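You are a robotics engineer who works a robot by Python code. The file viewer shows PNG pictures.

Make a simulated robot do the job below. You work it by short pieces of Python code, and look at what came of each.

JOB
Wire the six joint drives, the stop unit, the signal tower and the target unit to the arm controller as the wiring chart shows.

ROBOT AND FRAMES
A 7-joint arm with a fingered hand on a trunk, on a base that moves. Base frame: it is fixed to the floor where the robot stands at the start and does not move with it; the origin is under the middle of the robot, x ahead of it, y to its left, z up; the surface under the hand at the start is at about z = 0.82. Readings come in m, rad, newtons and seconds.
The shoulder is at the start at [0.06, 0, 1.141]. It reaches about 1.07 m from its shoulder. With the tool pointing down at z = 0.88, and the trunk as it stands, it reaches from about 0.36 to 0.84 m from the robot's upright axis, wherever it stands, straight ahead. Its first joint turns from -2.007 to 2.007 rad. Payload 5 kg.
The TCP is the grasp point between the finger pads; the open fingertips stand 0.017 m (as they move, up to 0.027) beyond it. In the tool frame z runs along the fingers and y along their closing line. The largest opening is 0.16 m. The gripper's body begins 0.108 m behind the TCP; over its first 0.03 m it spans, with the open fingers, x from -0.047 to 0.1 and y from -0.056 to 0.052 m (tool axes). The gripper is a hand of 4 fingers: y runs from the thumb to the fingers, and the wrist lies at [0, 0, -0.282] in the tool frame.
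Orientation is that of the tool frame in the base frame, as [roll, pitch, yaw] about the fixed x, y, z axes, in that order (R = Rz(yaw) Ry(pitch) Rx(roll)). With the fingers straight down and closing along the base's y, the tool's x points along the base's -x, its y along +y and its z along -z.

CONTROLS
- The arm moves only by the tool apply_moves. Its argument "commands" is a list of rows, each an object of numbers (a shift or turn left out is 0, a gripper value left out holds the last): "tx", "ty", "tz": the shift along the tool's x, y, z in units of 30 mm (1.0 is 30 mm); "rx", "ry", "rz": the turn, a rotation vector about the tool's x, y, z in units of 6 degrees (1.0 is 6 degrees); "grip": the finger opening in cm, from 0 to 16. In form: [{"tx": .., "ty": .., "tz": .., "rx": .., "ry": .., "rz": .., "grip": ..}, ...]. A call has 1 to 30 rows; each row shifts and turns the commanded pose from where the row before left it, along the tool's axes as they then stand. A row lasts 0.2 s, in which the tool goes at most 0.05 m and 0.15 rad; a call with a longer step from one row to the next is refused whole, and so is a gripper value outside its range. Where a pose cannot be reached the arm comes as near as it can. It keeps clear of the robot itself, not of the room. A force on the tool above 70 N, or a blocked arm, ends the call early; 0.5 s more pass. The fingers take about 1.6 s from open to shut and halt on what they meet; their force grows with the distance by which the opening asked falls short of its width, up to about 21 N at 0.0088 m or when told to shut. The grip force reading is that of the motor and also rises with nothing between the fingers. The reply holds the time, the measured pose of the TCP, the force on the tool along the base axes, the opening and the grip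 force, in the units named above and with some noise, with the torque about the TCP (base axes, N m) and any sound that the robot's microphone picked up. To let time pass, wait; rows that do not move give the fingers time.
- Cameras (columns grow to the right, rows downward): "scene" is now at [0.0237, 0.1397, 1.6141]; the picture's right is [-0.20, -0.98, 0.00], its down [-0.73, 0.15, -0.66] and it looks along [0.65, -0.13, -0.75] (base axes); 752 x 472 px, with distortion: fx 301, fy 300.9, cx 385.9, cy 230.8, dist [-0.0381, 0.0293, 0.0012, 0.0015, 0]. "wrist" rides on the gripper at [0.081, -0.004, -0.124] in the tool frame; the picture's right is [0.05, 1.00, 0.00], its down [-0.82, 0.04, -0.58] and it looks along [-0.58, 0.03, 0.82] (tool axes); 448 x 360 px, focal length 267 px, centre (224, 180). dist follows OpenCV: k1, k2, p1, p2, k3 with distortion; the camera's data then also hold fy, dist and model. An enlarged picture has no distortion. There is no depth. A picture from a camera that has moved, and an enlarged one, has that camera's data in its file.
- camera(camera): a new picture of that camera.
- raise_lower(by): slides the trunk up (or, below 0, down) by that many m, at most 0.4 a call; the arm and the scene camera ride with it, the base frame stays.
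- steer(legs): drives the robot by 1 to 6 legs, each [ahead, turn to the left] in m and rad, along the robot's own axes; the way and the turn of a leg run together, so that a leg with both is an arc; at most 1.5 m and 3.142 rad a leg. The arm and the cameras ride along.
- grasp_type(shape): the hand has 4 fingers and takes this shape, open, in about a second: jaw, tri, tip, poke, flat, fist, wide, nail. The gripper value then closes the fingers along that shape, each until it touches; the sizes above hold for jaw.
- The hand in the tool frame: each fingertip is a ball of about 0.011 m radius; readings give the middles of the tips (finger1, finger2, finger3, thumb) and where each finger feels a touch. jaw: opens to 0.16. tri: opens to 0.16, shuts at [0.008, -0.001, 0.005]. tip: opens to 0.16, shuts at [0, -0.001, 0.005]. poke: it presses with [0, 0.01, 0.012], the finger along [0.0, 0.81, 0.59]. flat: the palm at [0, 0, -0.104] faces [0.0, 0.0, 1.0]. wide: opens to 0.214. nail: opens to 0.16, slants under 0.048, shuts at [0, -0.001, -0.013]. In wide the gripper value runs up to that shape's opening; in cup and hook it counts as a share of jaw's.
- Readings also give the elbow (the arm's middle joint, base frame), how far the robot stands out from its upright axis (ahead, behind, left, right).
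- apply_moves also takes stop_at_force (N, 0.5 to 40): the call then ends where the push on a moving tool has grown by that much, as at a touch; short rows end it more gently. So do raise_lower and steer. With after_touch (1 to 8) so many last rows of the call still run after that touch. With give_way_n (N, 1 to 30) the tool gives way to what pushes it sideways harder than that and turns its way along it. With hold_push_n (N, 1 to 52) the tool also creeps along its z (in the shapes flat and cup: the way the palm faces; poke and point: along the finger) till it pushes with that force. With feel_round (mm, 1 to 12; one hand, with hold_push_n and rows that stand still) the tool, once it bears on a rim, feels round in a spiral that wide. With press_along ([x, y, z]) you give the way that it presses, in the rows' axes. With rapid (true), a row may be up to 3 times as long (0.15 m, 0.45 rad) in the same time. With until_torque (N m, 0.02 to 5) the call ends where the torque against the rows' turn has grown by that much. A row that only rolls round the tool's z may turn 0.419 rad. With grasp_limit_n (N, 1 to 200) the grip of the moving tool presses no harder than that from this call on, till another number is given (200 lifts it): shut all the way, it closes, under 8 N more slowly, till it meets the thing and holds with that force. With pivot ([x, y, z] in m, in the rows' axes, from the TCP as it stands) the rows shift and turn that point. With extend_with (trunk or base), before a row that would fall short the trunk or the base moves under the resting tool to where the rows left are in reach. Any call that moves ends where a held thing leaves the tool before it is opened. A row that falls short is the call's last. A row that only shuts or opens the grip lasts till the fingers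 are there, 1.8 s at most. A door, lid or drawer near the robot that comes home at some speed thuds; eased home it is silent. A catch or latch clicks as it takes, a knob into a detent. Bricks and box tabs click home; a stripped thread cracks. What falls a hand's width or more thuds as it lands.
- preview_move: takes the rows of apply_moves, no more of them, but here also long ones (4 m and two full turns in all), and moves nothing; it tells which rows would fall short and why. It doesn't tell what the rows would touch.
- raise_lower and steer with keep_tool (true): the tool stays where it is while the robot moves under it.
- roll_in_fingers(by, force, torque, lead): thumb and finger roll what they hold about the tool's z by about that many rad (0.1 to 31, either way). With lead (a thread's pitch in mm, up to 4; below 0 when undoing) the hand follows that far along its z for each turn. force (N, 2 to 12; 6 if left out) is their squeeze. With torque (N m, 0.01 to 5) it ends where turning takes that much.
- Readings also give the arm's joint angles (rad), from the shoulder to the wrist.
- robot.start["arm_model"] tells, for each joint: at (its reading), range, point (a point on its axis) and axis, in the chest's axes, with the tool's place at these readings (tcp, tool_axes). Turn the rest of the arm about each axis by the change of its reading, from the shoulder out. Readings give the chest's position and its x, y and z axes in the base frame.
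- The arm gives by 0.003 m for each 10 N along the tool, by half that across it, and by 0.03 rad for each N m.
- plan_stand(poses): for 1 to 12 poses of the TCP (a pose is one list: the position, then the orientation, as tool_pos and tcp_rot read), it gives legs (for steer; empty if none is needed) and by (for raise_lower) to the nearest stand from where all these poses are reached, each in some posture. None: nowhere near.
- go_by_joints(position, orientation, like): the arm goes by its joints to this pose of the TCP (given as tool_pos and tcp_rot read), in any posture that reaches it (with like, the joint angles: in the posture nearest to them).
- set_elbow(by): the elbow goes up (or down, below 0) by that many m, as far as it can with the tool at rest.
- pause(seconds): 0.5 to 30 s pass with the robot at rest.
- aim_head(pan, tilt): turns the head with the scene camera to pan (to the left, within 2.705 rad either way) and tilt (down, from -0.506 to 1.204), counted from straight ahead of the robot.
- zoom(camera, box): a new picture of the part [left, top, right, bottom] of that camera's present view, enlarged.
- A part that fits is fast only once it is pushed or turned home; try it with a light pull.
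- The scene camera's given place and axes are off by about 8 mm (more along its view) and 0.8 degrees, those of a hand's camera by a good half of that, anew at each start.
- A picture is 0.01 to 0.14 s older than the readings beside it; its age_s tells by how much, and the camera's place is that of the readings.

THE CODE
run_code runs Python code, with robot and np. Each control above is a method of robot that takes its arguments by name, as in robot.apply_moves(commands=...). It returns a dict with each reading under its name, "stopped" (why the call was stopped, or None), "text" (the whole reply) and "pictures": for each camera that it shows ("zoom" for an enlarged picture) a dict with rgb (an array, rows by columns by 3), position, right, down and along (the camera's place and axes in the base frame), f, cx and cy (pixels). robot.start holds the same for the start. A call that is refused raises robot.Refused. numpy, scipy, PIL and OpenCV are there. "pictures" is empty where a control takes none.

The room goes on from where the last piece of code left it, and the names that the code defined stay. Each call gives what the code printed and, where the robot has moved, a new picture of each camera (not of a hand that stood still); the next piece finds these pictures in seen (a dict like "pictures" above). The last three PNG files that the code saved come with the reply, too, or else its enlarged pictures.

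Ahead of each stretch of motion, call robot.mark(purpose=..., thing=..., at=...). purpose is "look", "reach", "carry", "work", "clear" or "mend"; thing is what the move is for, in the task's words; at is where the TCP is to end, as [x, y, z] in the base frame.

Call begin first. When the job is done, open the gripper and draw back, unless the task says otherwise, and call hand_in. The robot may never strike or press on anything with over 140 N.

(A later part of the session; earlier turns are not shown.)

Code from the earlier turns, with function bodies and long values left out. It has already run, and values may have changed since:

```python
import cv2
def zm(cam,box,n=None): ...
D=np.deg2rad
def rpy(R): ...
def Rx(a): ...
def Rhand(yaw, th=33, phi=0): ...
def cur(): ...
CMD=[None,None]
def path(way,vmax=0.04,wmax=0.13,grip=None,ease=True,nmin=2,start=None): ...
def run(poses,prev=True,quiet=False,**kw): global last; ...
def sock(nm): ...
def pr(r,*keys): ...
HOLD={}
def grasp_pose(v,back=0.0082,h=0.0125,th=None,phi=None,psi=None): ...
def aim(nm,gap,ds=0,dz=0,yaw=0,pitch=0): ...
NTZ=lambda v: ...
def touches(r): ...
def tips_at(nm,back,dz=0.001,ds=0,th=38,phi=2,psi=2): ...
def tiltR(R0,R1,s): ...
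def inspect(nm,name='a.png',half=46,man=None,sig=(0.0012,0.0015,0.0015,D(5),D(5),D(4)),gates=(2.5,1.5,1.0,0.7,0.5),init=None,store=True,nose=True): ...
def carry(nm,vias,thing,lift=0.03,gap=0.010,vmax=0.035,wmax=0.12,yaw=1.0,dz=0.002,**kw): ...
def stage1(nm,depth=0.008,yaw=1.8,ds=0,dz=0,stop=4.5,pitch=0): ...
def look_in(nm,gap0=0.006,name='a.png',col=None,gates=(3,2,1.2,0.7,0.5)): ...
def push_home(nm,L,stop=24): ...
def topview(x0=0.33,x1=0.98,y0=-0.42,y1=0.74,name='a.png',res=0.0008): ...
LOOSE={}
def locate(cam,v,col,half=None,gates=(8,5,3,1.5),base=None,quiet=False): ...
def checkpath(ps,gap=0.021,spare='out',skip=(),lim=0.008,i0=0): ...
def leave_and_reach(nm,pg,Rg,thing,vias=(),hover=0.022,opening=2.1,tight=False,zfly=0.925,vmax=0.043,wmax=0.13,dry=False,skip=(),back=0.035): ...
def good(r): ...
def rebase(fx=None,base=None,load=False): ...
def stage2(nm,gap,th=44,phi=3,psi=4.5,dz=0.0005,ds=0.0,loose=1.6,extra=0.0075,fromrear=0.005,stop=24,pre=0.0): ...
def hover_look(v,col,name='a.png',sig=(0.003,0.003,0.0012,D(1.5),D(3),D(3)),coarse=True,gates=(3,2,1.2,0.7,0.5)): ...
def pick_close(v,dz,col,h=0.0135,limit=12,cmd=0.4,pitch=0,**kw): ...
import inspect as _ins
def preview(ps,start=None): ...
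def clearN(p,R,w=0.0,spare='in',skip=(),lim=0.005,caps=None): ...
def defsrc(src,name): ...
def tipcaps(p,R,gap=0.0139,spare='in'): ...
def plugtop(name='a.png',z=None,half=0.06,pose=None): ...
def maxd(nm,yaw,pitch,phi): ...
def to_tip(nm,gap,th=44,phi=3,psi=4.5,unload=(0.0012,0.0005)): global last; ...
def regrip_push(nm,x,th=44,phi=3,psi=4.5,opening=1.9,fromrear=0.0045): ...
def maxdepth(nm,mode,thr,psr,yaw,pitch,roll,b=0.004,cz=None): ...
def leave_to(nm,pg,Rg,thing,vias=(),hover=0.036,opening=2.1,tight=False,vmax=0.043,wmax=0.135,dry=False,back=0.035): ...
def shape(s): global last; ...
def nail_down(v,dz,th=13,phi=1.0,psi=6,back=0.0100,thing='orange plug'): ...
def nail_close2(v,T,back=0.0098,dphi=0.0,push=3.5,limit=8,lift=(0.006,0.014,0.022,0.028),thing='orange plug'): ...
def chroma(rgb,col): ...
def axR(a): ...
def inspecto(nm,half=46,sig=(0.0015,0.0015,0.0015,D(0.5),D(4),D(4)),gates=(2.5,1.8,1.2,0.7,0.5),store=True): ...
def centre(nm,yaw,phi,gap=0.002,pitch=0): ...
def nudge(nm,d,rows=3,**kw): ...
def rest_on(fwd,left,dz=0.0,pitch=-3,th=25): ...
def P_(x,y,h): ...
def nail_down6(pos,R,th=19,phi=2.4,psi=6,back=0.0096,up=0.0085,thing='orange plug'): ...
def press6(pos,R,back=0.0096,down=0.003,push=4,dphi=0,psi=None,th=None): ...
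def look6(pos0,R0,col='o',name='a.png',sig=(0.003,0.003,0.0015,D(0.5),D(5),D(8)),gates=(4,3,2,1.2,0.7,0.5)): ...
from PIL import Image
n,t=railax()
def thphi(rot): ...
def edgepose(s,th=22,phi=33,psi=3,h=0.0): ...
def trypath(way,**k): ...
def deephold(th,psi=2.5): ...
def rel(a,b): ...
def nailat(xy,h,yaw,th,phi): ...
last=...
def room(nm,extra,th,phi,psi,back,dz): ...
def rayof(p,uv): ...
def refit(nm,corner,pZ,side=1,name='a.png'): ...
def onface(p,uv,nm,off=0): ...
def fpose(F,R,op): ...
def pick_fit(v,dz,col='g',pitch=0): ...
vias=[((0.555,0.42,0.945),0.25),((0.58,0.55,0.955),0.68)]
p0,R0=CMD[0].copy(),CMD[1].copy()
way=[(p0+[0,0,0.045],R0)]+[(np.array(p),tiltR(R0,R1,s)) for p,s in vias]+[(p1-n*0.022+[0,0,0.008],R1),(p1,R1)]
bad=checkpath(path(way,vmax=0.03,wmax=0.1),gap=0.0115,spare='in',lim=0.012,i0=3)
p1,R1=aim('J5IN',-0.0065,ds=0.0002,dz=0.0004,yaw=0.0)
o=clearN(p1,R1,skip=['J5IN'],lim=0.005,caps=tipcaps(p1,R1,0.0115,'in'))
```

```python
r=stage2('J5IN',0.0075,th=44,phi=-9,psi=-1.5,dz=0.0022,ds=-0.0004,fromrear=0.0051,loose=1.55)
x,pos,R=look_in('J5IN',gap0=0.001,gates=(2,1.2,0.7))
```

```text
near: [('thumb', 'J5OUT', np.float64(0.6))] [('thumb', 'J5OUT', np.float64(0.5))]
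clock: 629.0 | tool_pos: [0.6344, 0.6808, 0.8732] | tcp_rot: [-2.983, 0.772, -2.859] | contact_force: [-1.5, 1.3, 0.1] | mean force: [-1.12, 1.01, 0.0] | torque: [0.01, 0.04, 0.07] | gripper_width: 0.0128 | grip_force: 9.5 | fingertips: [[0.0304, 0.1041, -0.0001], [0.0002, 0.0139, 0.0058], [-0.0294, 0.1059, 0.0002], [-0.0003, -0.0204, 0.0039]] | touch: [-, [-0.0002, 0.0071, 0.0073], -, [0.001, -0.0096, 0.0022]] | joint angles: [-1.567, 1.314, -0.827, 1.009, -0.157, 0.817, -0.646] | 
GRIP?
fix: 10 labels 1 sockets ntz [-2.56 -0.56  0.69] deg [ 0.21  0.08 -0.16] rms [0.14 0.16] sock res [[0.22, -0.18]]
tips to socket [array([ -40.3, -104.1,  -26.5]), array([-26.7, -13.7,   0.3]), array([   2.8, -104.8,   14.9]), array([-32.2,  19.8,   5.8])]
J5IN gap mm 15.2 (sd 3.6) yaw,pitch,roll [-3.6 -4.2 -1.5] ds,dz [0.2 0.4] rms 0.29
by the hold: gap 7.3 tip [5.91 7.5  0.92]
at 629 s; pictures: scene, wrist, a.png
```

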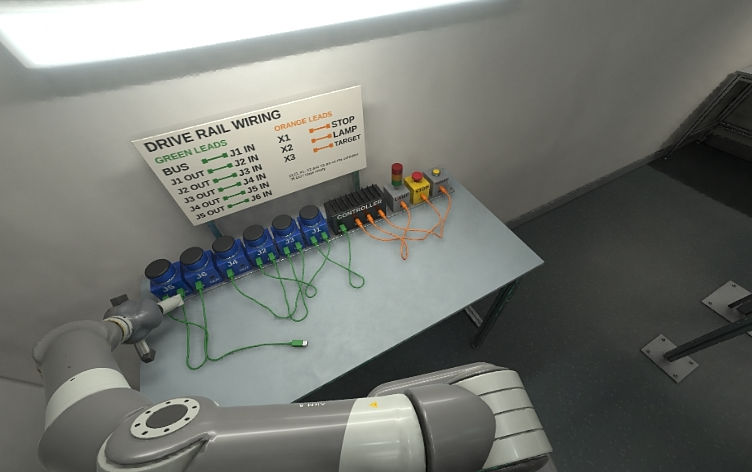

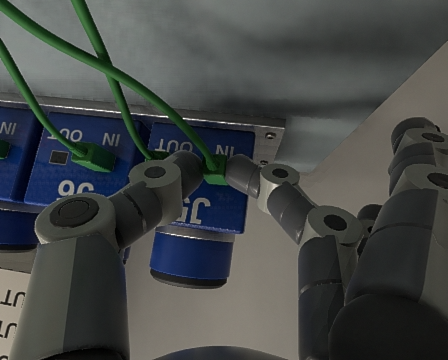

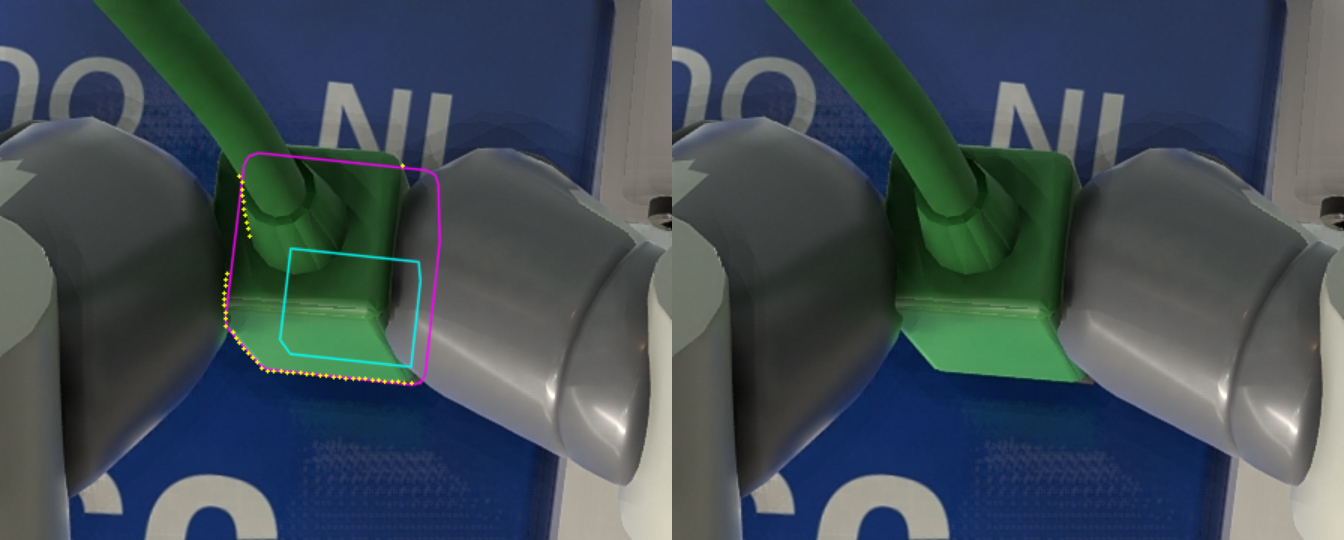

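```python
x,pos,R=look_in('J5IN',gap0=0.007,gates=(2,1.2,0.7,0.5))
```

```text
fix: 10 labels 1 sockets ntz [-2.56 -0.56  0.69] deg [ 0.21  0.08 -0.16] rms [0.14 0.16] sock res [[0.22, -0.18]]
tips to socket [array([ -40.3, -104.1,  -26.5]), array([-26.7, -13.7,   0.3]), array([   2.8, -104.8,   14.9]), array([-32.2,  19.8,   5.8])]
J5IN gap mm 6.8 (sd 1.5) yaw,pitch,roll [ 1.9  0.5 -1.9] ds,dz [0.3 0.4] rms 0.05
by the hold: gap 7.3 tip [5.91 7.5  0.92]
at 629 s; pictures: a.png
```

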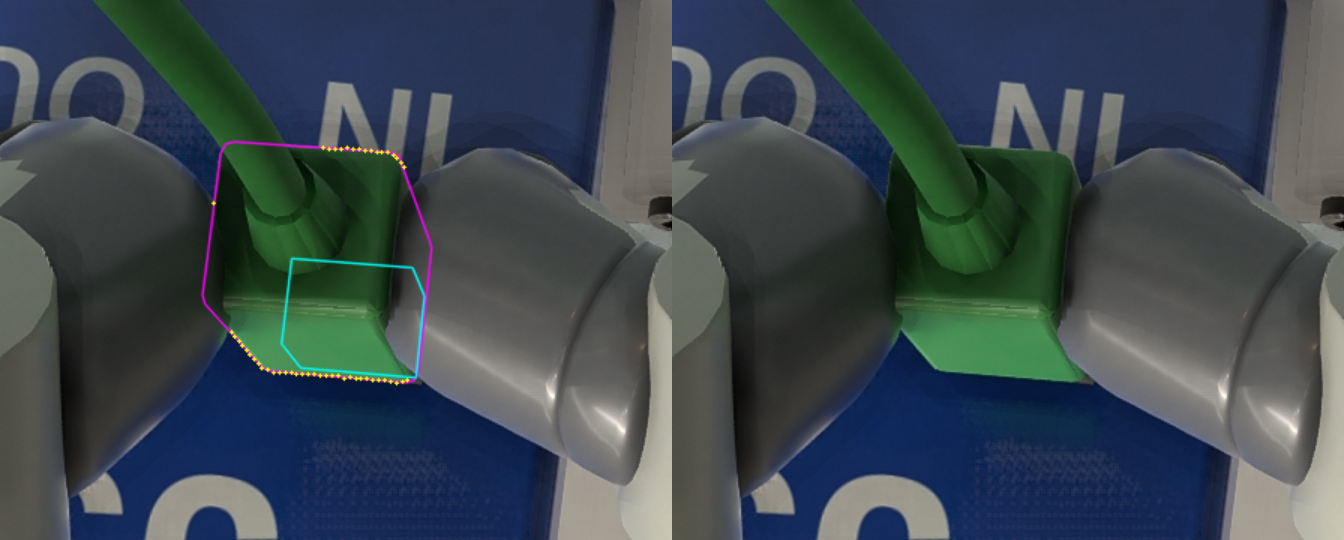

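```python
p2,R2=CMD[0].copy(),CMD[1].copy()
r=run([(p2,R2,0.0),(p2,R2,0.0)],quiet=True,prev=False,grasp_limit_n=200); pr(r)
tc=touches(r)
if tc[1] and tc[3] and r['grip_force']>15:
    r=push_home('J5IN',0.0073+0.0075,24)
x,pos,R=look_in('J5IN',gap0=0.001,gates=(2,1.2,0.7))
```

```text
clock: 629.9 | tool_pos: [0.6345, 0.6809, 0.8732] | tcp_rot: [-2.983, 0.772, -2.859] | contact_force: [-0.9, 0.9, 0.3] | mean force: [-1.42, 1.26, 0.08] | torque: [0.02, 0.0, 0.07] | gripper_width: 0.0128 | grip_force: 20.1 | fingertips: [[0.03, 0.0946, 0.0035], [0.0002, 0.0139, 0.0058], [-0.0299, 0.1012, 0.002], [-0.0002, -0.0187, 0.0036]] | touch: [-, [-0.0001, 0.0064, 0.0075], -, [0.0008, -0.0087, 0.0025]] | joint angles: [-1.567, 1.314, -0.827, 1.009, -0.157, 0.817, -0.646] | 
clock: 631.4 | tool_pos: [0.6423, 0.6856, 0.8726] | tcp_rot: [-2.987, 0.767, -2.86] | contact_force: [-12.5, -1.8, -0.6] | torque: [0.0, 0.09, 0.04] | gripper_width: 0.0138 | grip_force: 20.8 | fingertips: [[0.03, 0.0946, 0.0035], [-0.0003, 0.0131, 0.0052], [-0.0307, 0.0945, 0.0054], [-0.0002, -0.0187, 0.0036]] | touch: [-, [-0.0002, 0.005, 0.0061], -, [0.0005, -0.0101, 0.0025]] | joint angles: [-1.534, 1.33, -0.819, 0.953, -0.162, 0.845, -0.665] | heard: snap | 
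went [ 8.85 -2.16 -0.6 ] force ntz [-12.4678  -2.0109  -0.6   ] ['heard: snap']
pull: went [-2.12  1.75 -0.2 ] force ntz [ 5.9418 -3.591  -0.3   ] [4.23, 5.7, -0.18] [] None
fix: 13 labels 0 sockets ntz [-3.64 -0.34  0.36] deg [ 0.14 -0.01 -0.14] rms [0.1  0.19] sock res []
tips to socket [array([-31. , -95.1, -27.8]), array([-18.6, -15. ,   0.4]), array([ 13.8, -93.6,  13.3]), array([-25.1,  16.5,   6.2])]
J5IN gap mm -1.9 (sd 2.3) yaw,pitch,roll [-0.6  0.1 -2.5] ds,dz [0.8 0.2] rms 0.04
by the hold: gap -0.8 tip [14.03  6.51  0.81]
at 632 s; pictures: scene, wrist, a.png
```

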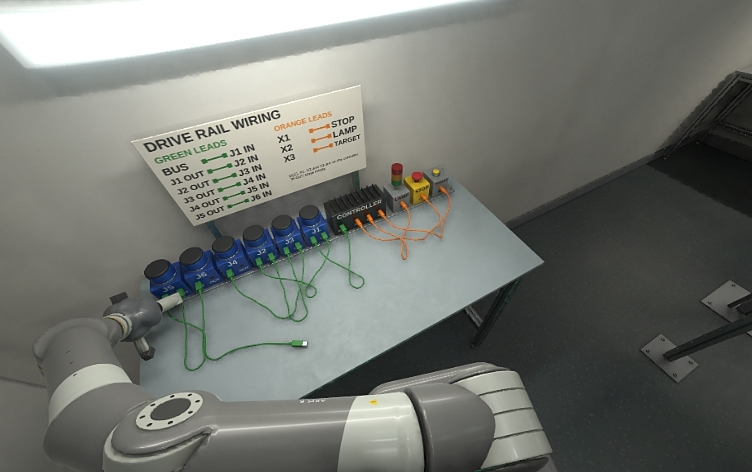

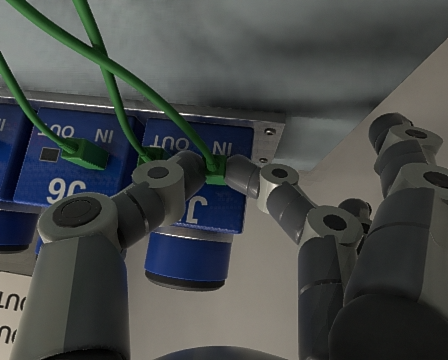

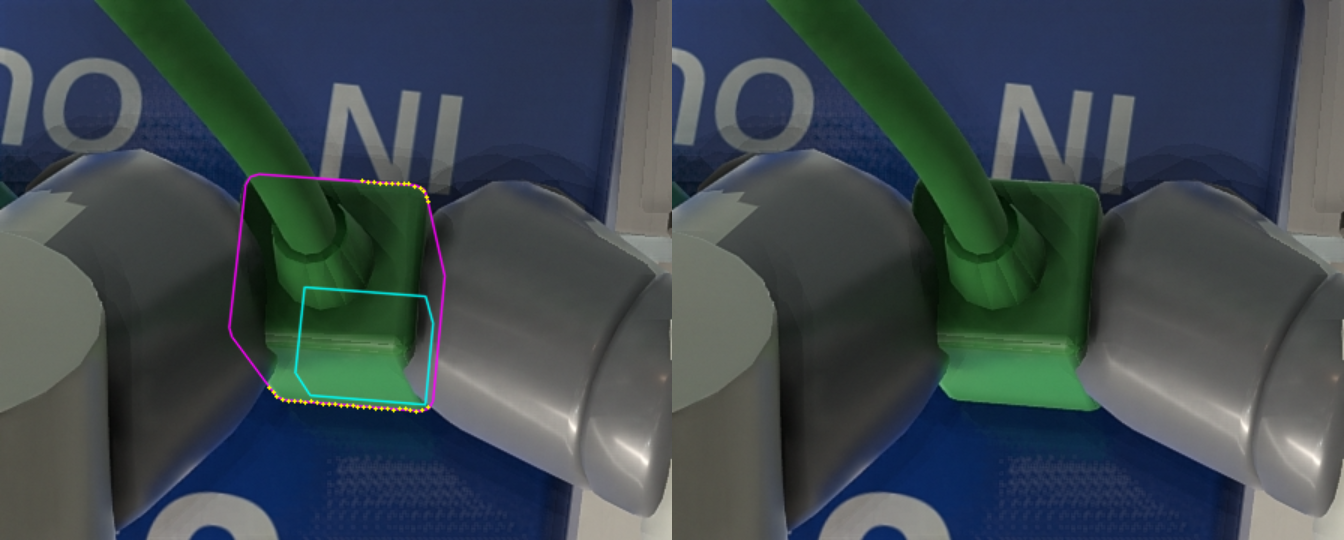

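```python
base=topview(0.40,0.78,0.22,0.72,res=0.0005)
v,im,p=locate('scene',[0.467,0.327,D(-95)],'g',base=base); LOOSE['G2lo']=v
pg,Rg=grasp_pose(v,h=0.014)
kw=dict(vias=[((0.545,0.56,0.945),0.4)],tight=True,skip=['G2lo','J5IN'])
leave_and_reach('J5IN',pg,Rg,'x',dry=True,**kw)
p0,R0=CMD[0].copy(),CMD[1].copy()
p1,R1=tips_at('J4OUT',0.045,th=36,phi=1.4,psi=3); p2,R2=tips_at('J4OUT',0.022,th=42,phi=9,psi=2,dz=0.002)
ps,ok=trypath([(p0-n*0.035+[0,0,0.04],tiltR(R0,Rg,0.06)),(np.array([0.545,0.56,0.945]),tiltR(R0,Rg,0.4)),(pg+[0,0,0.05],Rg),(pg,Rg),(pg+[0,0,0.04],Rg),(np.array([0.56,0.40,0.94]),tiltR(Rg,R1,0.55)),(p1-n*0.03+[0,0,0.01],R1),(p1,R1),(p2,R2)])
```

```text
scene at [0.4681 0.3274] yaw -102.2 rms 0.1
18 rows; near: {}
37 every row is in reach
at 632 s; pictures: scene, wrist, a.png
```

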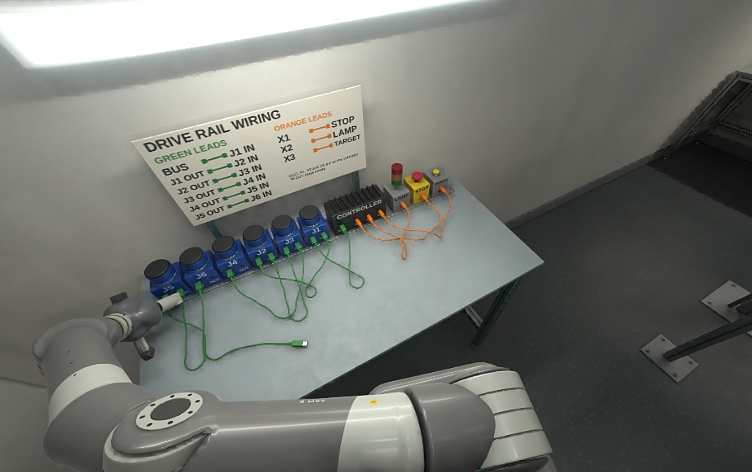

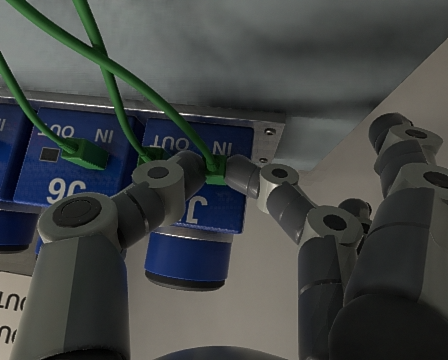

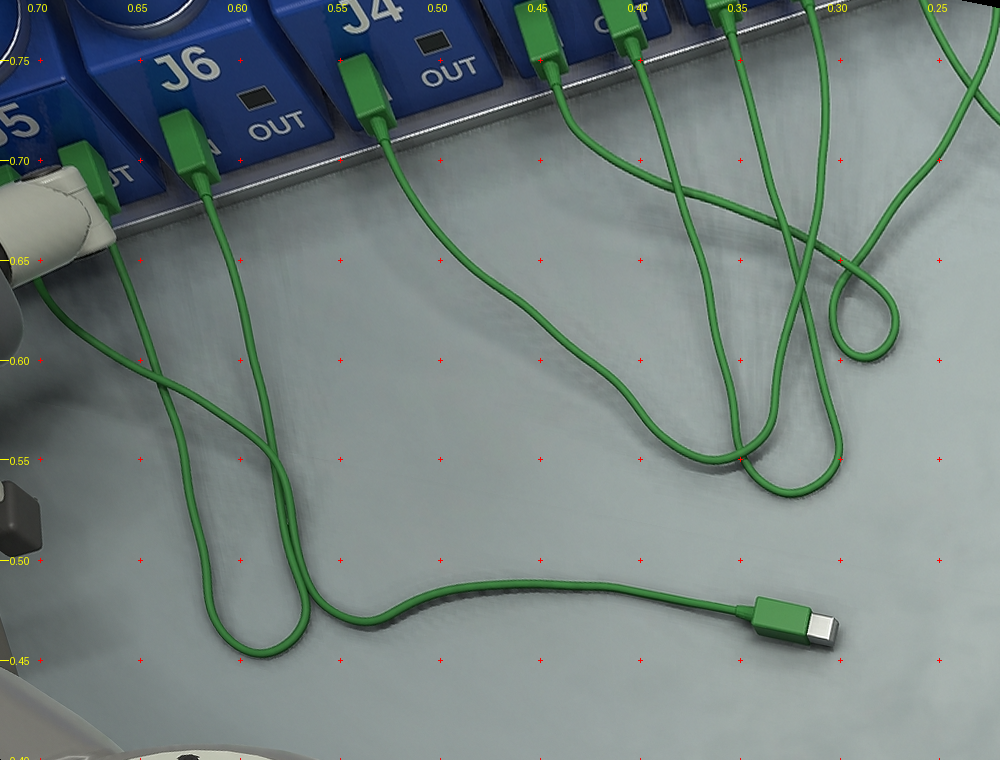

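```python
src=_ins.getsource(leave_and_reach).replace("g=1.35 if tight else opening","g=(1.35 if tight is True else tight) if tight else opening")
defsrc(src,'leave_and_reach')
kw['tight']=1.62
r=leave_and_reach('J5IN',pg,Rg,'second plug of the last green lead, for J4 OUT',**kw)
vH,dzH=hover_look(v,'g')
```

```text
18 rows; near: {}
clock 639.3 | stopped None | tool_pos [0.4682, 0.3373, 0.863] | contact_force [0.7, 0.1, -0.7] | gripper_width 0.0207 | joint angles [-1.73, 1.211, -1.079, 1.635, 0.103, 1.653, 0.099]
plug [0.4676 0.33  ] shift mm [-0.5  2.6] dz mm -0.2 roll,pitch [ 0.5 -1.1] yaw -102.3 (was -102.2) rms 0.07 sd [0.1 0.7 0.4]
at 639 s; pictures: scene, wrist, a.png
```

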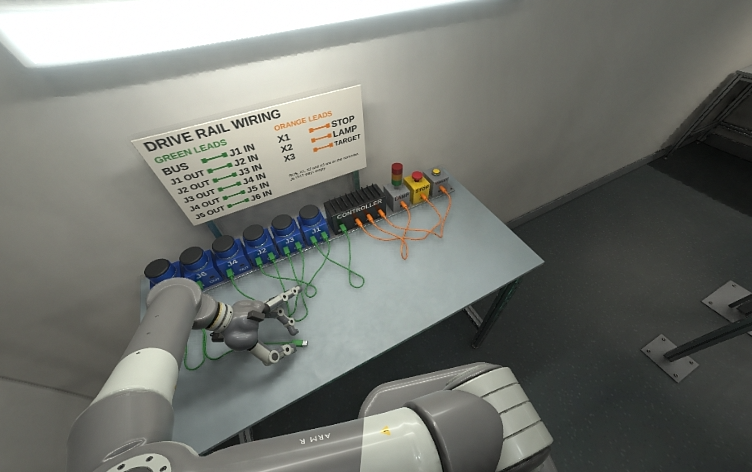

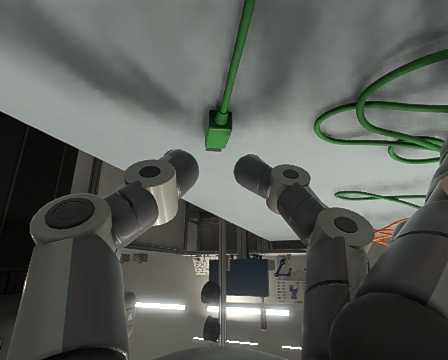

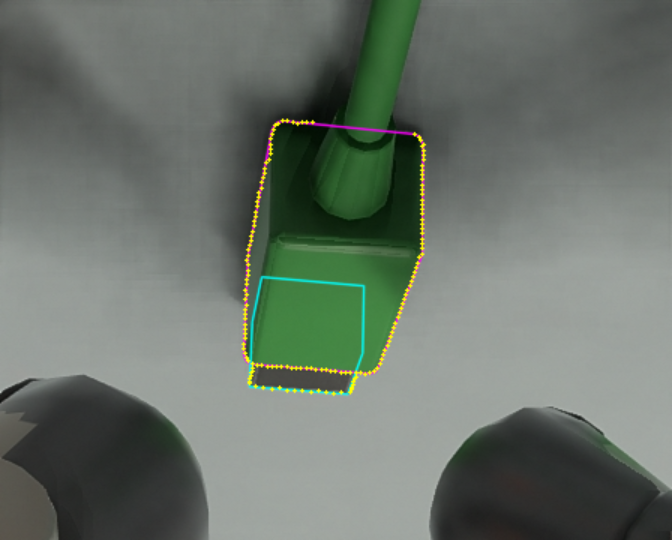

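```python
r=pick_close(vH,0.0,'g',back=0.0078); print(good(r))
```

```text
clock: 641.6 | tool_pos: [0.4706, 0.3409, 0.8406] | tcp_rot: [3.118, 0.629, 1.451] | contact_force: [0.7, 1.4, 4.3] | mean force: [-1.2, 0.46, 4.89] | torque: [0.04, -0.16, 0.06] | gripper_width: 0.0098 | grip_force: 11.8 | fingertips: [[0.0295, 0.1189, -0.0097], [0.0003, 0.0142, 0.0064], [-0.0305, 0.1125, -0.0057], [0.0001, -0.0189, 0.004]] | touch: [-, [0.0007, 0.005, 0.0063], -, [0.002, -0.0106, 0.0094]] | joint angles: [-1.712, 1.246, -1.054, 1.616, 0.138, 1.623, 0.119] | 
fit6 shift [ 2.   0.2 -1.3] [-0.5  0.7 -0. ] sd [0.8 0.1 0.4] [0.6 0.3 0.3] rms 0.07
ypr [-99.8  -0.7   2.5] tips in plug frame [array([-48.9, 117.9,  -0.5]), array([-9.1, 15.7,  6.6]), array([  1.9, 115.6,  32.3]), array([ -8.1, -17.4,   9.4])]
True
at 642 s; pictures: scene, wrist, b.png
```

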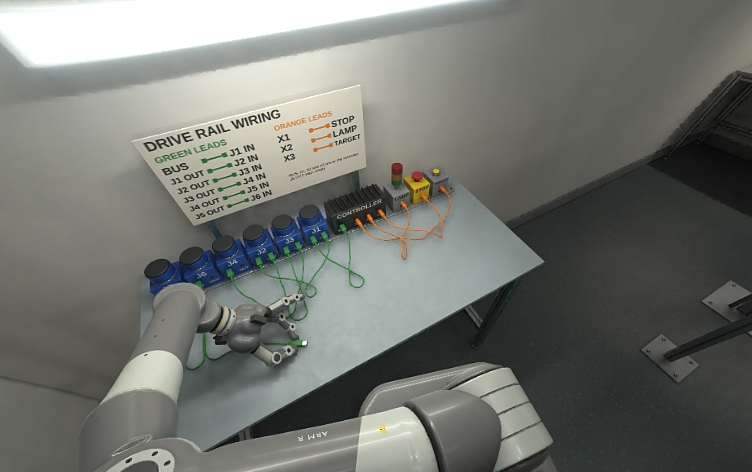

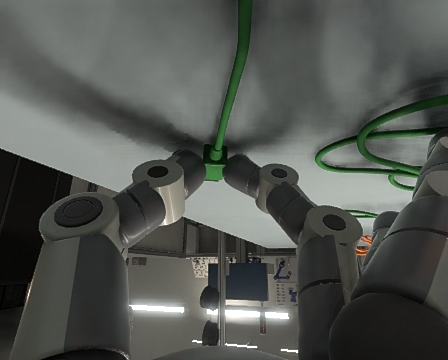

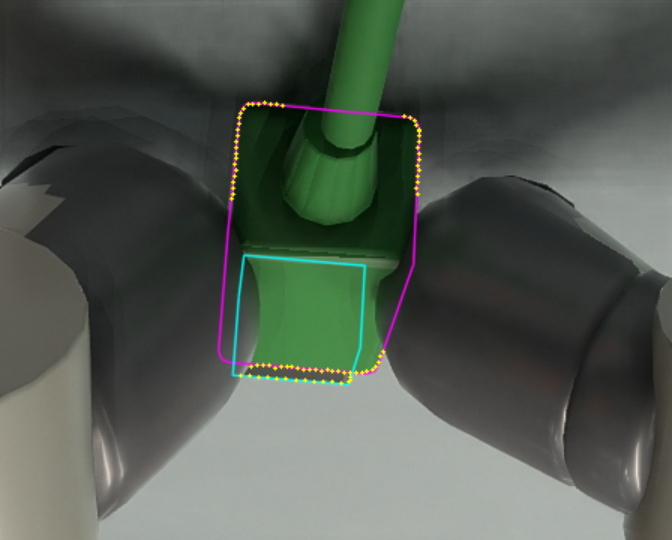

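```python
LOOSE.pop('G2lo')
HOLD['R']=HOLD['R']@Rx(D(-2.5))
vias=[((0.55,0.395,0.94),0.5)]
rebase(); p0,R0=CMD[0].copy(),CMD[1].copy(); p1,R1=aim('J4OUT',0.014,yaw=1.5,dz=0.003)
way=[(p0+[0,0,0.04],R0)]+[(np.array(p),tiltR(R0,R1,s)) for p,s in vias]+[(p1-n*0.022+[0,0,0.008],R1),(p1,R1)]
bad=checkpath(path(way,vmax=0.03,wmax=0.1),gap=0.0115,spare='in',lim=0.012,i0=3); print(bad)
if all(d>0 for d,i in bad.values()):
    r=carry('J4OUT',vias,'green plug',gap=0.014,yaw=1.5,lift=0.04,dz=0.003)
    if not r['stopped']: inspect('J4OUT')
```

```text
{('finger', 'J4INtail'): (8.9, 24)}
clock: 646.5 | tool_pos: [0.6764, 0.4693, 0.8826] | tcp_rot: [3.115, 0.641, -2.759] | contact_force: [-0.4, -0.3, -0.6] | torque: [-0.02, 0.01, 0.01] | gripper_width: 0.0089 | grip_force: 5.1 | fingertips: [[0.0301, 0.094, 0.005], [0.0003, 0.015, 0.0062], [-0.0301, 0.0937, 0.0057], [0.0005, -0.0175, 0.004]] | touch: [-, [0.0013, 0.0066, 0.0064], -, [0.0009, -0.008, 0.0068]] | joint angles: [-1.218, 0.752, -0.454, 1.855, -0.438, 0.023, -0.571] | 
fix: 14 labels 1 sockets ntz [-2.48 -0.14  0.54] deg [ 0.07 -0.01  0.  ] rms [0.09 0.23] sock res [[-0.1, -0.24]]
fit6 shift [-0.5  0.5 -0.3] [ 1.8 -0.4 -0.6] sd [0.7 0.1 0.3] [0.7 0.4 0.3] rms 0.08
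ypr [1.1 0.5 2. ] tip-sock n,t,z [-16.57  -2.53   3.86]
tips in plug frame [array([-39.4,  92.6, -10.2]), array([-8.8, 15.9,  7.3]), array([ 9.4, 96.4, 24.8]), array([ -7.8, -16.6,   9.3])] f3 to face -36.57
at 647 s; pictures: scene, wrist, a.png
```

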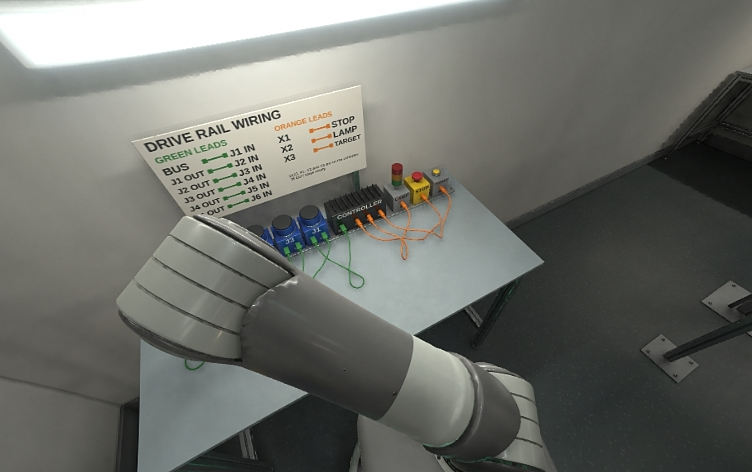

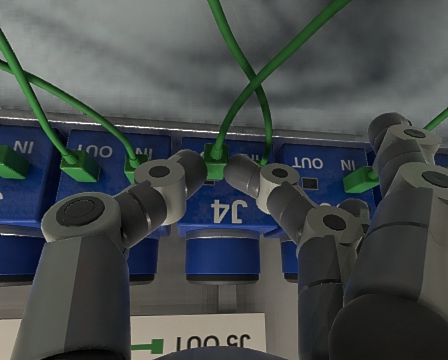

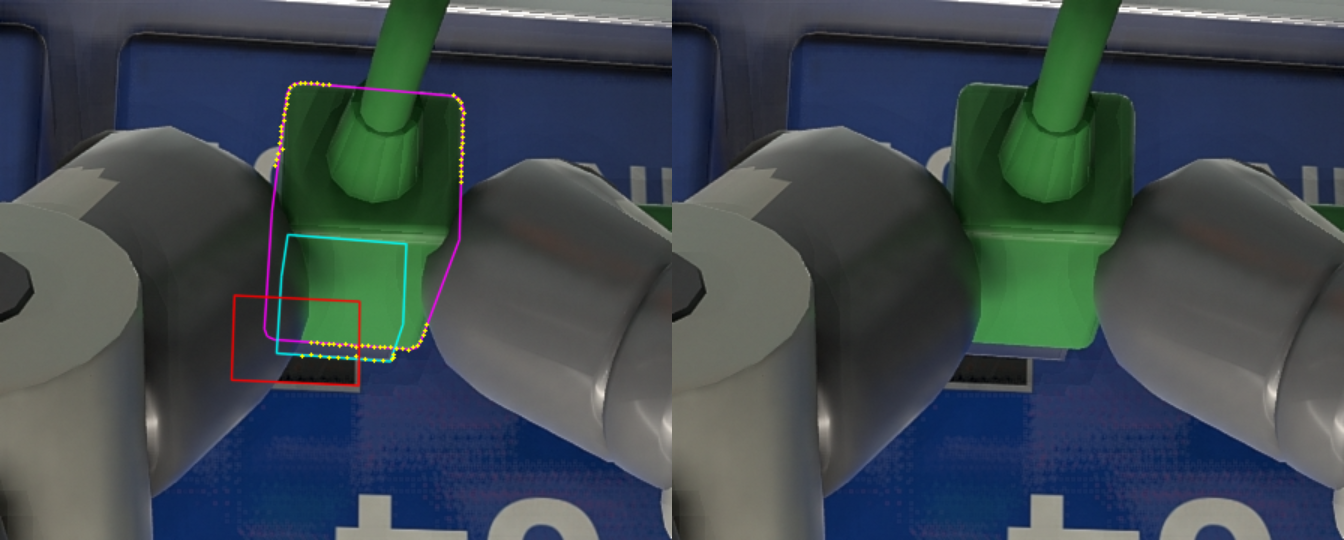

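```python
p1,R1=aim('J4OUT',-0.0065,dz=0.0005,yaw=1.3)
o=clearN(p1,R1,skip=['J4OUT'],lim=0.005,caps=tipcaps(p1,R1,0.0115,'in')); print(thphi(rpy(R1)),o)
if all(d>0 for a,b,d in o):
    r=stage1('J4OUT',depth=0.0082,dz=0.0005,yaw=1.3,stop=7.5)
    x,pos,R=look_in('J4OUT')
```

```text
[23.5 36.3 -0.8] [('f3', 'unit1', 4.8), ('finger', 'J4IN', 3.8)]
clock: 648.4 | tool_pos: [0.6967, 0.4743, 0.88] | tcp_rot: [-3.13, 0.629, -2.738] | contact_force: [-2.4, 0.1, -0.1] | torque: [0.01, -0.01, 0.0] | gripper_width: 0.0088 | grip_force: 10.9 | fingertips: [[0.0296, 0.0971, 0.0028], [0.0003, 0.015, 0.0062], [-0.0304, 0.0971, 0.0031], [0.0005, -0.0175, 0.004]] | touch: [-, [0.0016, 0.0073, 0.0071], -, [0.0003, -0.0079, 0.0083]] | joint angles: [-1.15, 0.782, -0.4, 1.772, -0.475, 0.103, -0.621] | 
fix: 12 labels 1 sockets ntz [-3.27 -0.68  0.11] deg [ 0.18  0.04 -0.01] rms [0.09 0.22] sock res [[-0.12, -0.3]]
tips to socket [array([-64.3, -94.1,  -6.8]), array([-31.2, -14.9,   8.4]), array([-15.9, -98.9,  28.3]), array([-29.6,  17.6,  10.4])]
J4OUT gap mm 7.3 (sd 1.1) yaw,pitch,roll [ 0.8  1.  -0.5] ds,dz [0.3 0.7] rms 0.07
by the hold: gap 8.4 tip [5.18 0.38 0.94]
at 648 s; pictures: scene, wrist, a.png
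```

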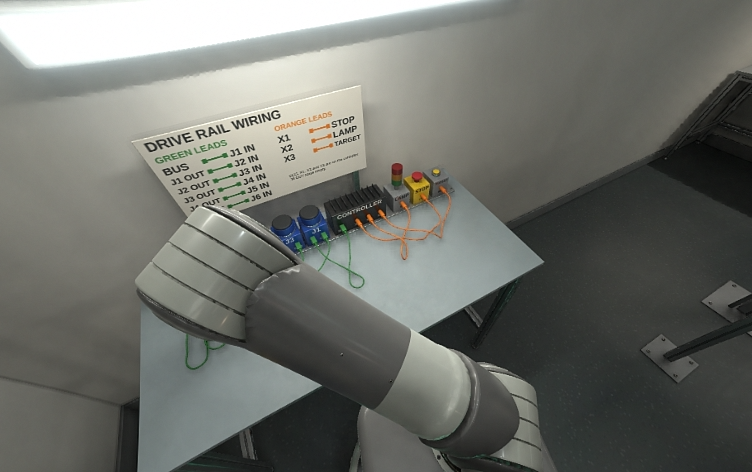

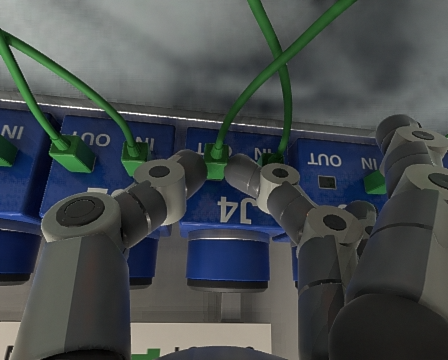

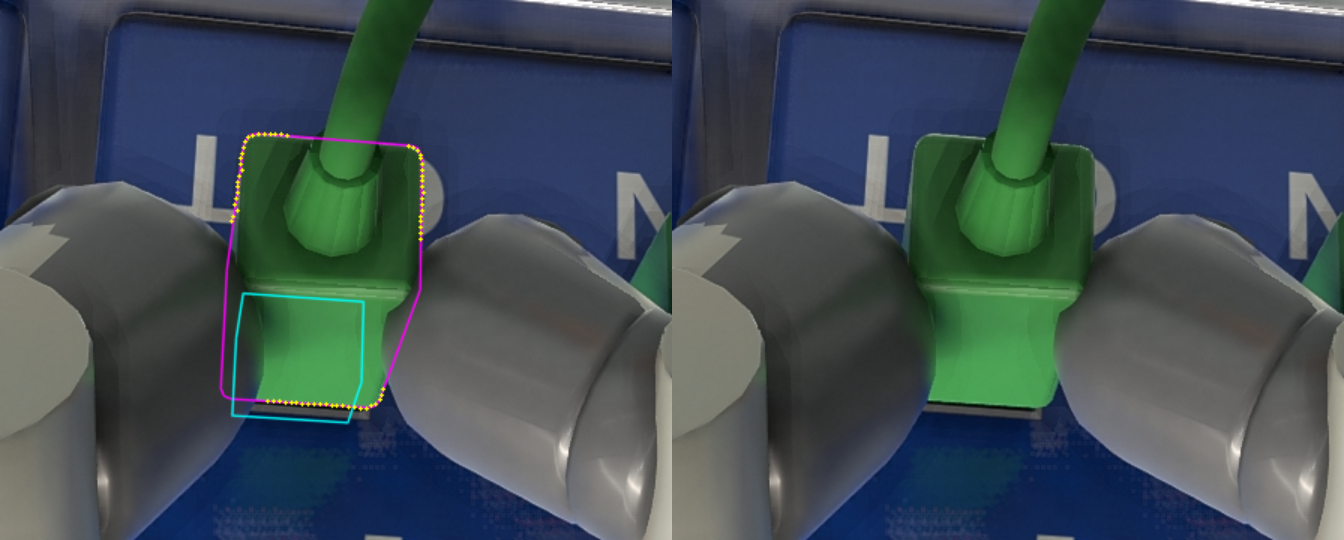

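```python
r=stage2('J4OUT',0.0079,th=42,phi=9,psi=2.0,dz=0.002,fromrear=0.0047)
x,pos,R=look_in('J4OUT',gap0=0.001,gates=(2,1.2,0.7))
```

```text
near: [] [('finger', 'J4IN', np.float64(-0.2))]
clock: 651.5 | tool_pos: [0.6975, 0.4733, 0.8705] | tcp_rot: [2.991, 0.736, -2.796] | contact_force: [1.5, 0.1, 0.1] | mean force: [0.09, -0.29, 0.1] | torque: [0.01, 0.01, -0.03] | gripper_width: 0.0105 | grip_force: 21.2 | fingertips: [[0.0306, 0.1119, -0.0052], [0.0003, 0.015, 0.0062], [-0.03, 0.1115, -0.005], [0.0004, -0.0173, 0.0034]] | touch: [-, [0.0003, 0.0081, 0.0037], -, [-0.001, -0.0077, 0.005]] | joint angles: [-1.215, 0.819, -0.513, 1.887, -0.33, -0.264, -0.503] | 
clock: 653.1 | tool_pos: [0.7049, 0.4759, 0.8714] | tcp_rot: [2.992, 0.73, -2.791] | contact_force: [-14.3, -8.8, 4.1] | torque: [-0.02, 0.08, 0.09] | gripper_width: 0.011 | grip_force: 21.1 | fingertips: [[0.03, 0.0954, 0.0053], [0.0003, 0.015, 0.0062], [-0.0297, 0.094, 0.0041], [0.0004, -0.0173, 0.0034]] | touch: [-, [0.0017, 0.0139, 0.0042], -, [0.0007, -0.0069, 0.0049]] | joint angles: [-1.173, 0.82, -0.48, 1.857, -0.368, -0.239, -0.506] | heard: snap | 
went [ 7.84 -0.27  0.9 ] force ntz [-16.274    4.1334   4.1   ] ['heard: snap']
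pull: went [-0.73 -0.02 -1.3 ] force ntz [4.2474 0.4893 2.8   ] [4.04, 1.01, 2.11] [] None
fix: 12 labels 1 sockets ntz [-3.08 -0.65  0.5 ] deg [0.12 0.05 0.01] rms [0.12 0.23] sock res [[-0.18, -0.31]]
tips to socket [array([-58.6, -92.4,  -7.8]), array([-24.4, -14.5,   2.4]), array([-15.1, -92.6,  33.1]), array([-21.6,  17.8,   0.6])]
J4OUT gap mm -1.3 (sd 1.5) yaw,pitch,roll [-0.2  0.   0.8] ds,dz [-0.2  0.3] rms 0.04
by the hold: gap 0.2 tip [13.26 -1.88 -3.33]
at 654 s; pictures: scene, wrist, a.png
```

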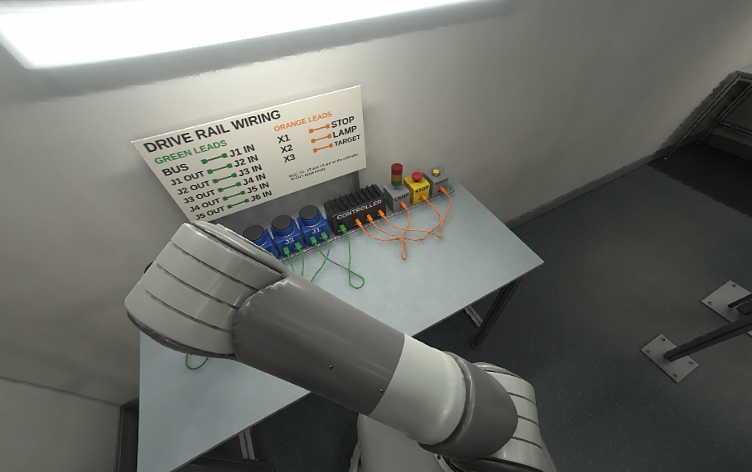

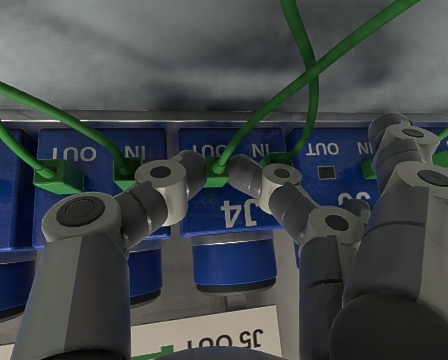

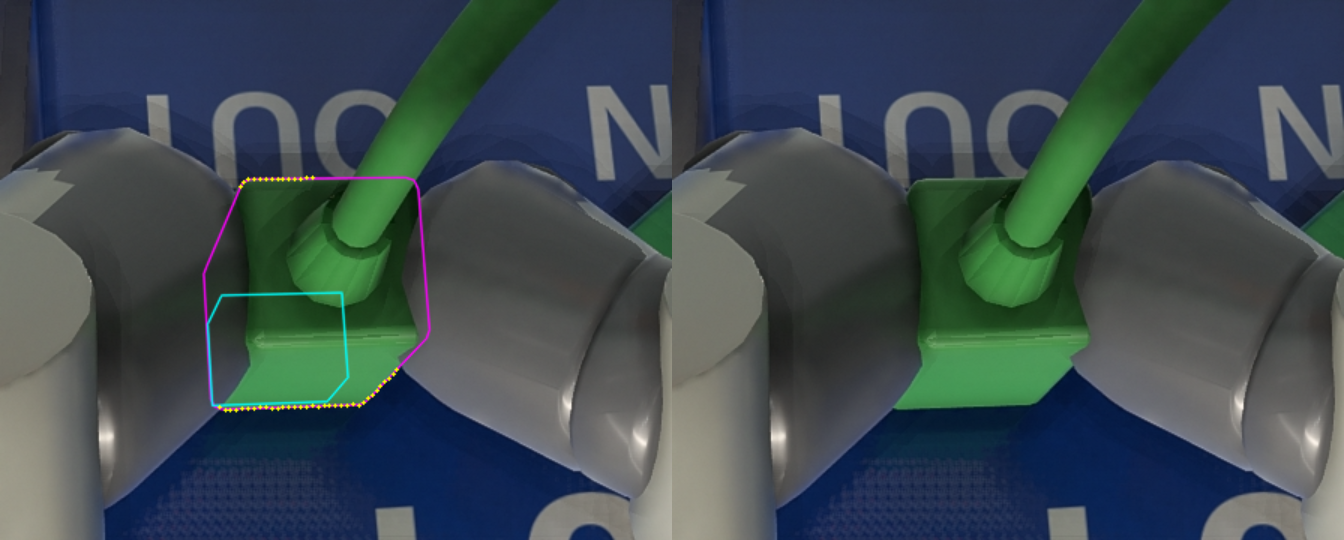

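```python
rebase(); CMD[0]=CMD[0]-n*0.0015; p0,R0=CMD[0].copy(),CMD[1].copy(); g=1.35
head=[(p0+n*0.001,R0,g),(p0+n*0.001,R0,g),(p0-n*0.003+[0,0,0.004],R0,g),(p0-n*0.008+[0,0,0.012],R0,g)]
Re=Rhand(25,20,0); pe=np.array([0.47,0.52,0.99]); pb=p0-n*0.04; pb[2]=0.915
body=path([(pb,tiltR(R0,Re,0.1)),(pe,Re)],vmax=0.04,start=head[-1][:2],grip=(g,10.0,0.25,0.9))
for i,q in enumerate(body):
    if q[2]<1.7: body[i]=(q[0],q[1],g)
print(len(body),checkpath(body,gap=0.03,i0=2)); tx=preview(head+body); print(tx)
if tx.startswith('every'):
    robot.mark(purpose='clear',thing='plug in J4 OUT, and the bench',at=[float(a) for a in pe])
    r=run(head+body+[body[-1]],quiet=True,prev=False); pr(r)
```

```text
9 {}
every row is in reach
fingertips at the last pose, as now bent (base frame): [[0.405, 0.595, 0.973], [0.465, 0.535, 0.982], [0.456, 0.619, 0.993], [0.478, 0.505, 0.984]]
clock: 658.0 | tool_pos: [0.4687, 0.5196, 0.989] | tcp_rot: [3.139, 0.351, -2.71] | contact_force: [0.2, -0.3, 0.1] | torque: [0.02, -0.01, -0.01] | gripper_width: 0.0982 | grip_force: 0.0 | fingertips: [[0.0302, 0.1242, -0.0159], [-0.0002, 0.0616, 0.0058], [-0.0305, 0.1216, -0.0133], [0.0007, -0.0638, 0.0034]] | joint angles: [-1.257, 0.428, -0.115, 1.85, -0.499, 0.721, -0.798] |
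at 658 s; pictures: scene, wrist
```

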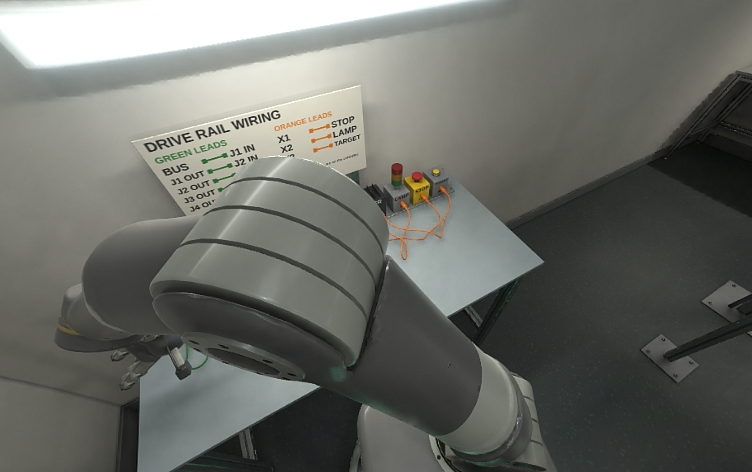

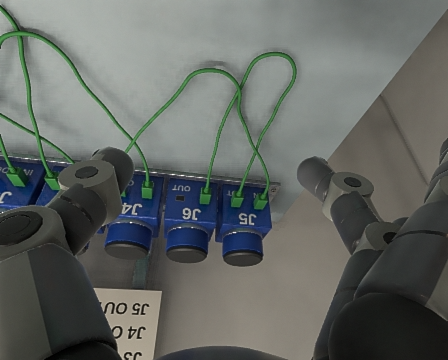

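```python
print([l for l in last['text'].split('\n') if 'elbow' in l])
robot.mark(purpose='look',thing='all plugs on the rail',at=[float(a) for a in cur()[0]])
last=robot.set_elbow(by=-0.2); print(last['text'])
```

```text
['elbow: [0.2392, 0.1841, 1.479]']
clock: 661.8
tool_pos: [0.4684, 0.5199, 0.9892]
tcp_rot: [-3.137, 0.343, -2.707]
contact_force: [0.8, 0.1, 0.5]
torque: [0.0, -0.02, -0.01]
gripper_width: 0.0983
grip_force: 0.2
shape: tip
fingertips: [[0.0302, 0.1242, -0.0159], [-0.0002, 0.0616, 0.0058], [-0.0305, 0.1216, -0.0133], [0.0007, -0.0638, 0.0034]]
joint angles: [-0.202, 1.164, 1.534, 1.841, -2.065, 1.737, -0.482]
elbow: [0.5174, 0.1114, 1.294]
trunk travel left (down, up): [-0.751, 0.239]
robot x, y, heading: [0.1154, 0.0024, -0.004]
stands out: [0.485, 0.302, 0.659, 0.345]
chest position: [0.1146, 0.0001, 1.1414]
chest axes: [[1.0, 0.0007, 0.0002], [-0.0007, 1.0, -0.0002], [-0.0002, 0.0002, 1.0]]
head pan, tilt: [-0.201, 0.846]
at 662 s; pictures: scene, wrist
```

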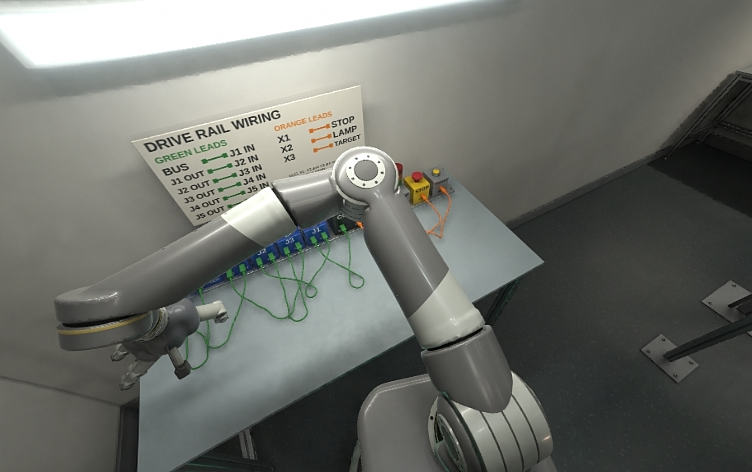

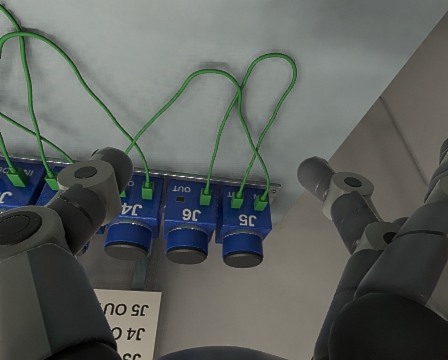

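```python
q=zm('scene',[218,205,378,330]); Image.fromarray(cv2.resize(q['rgb'],None,fx=1.8,fy=1.8)).save('a.png')
q=zm('wrist',[110,40,330,270]); Image.fromarray(cv2.resize(q['rgb'][::-1,::-1],None,fx=2.5,fy=2.5)).save('b.png')
q=zm('scene',[385,155,485,250]); Image.fromarray(cv2.resize(q['rgb'],None,fx=1.5,fy=1.5)).save('c.png')
```

```text
at 662 s; pictures: a.png, b.png, c.png
```

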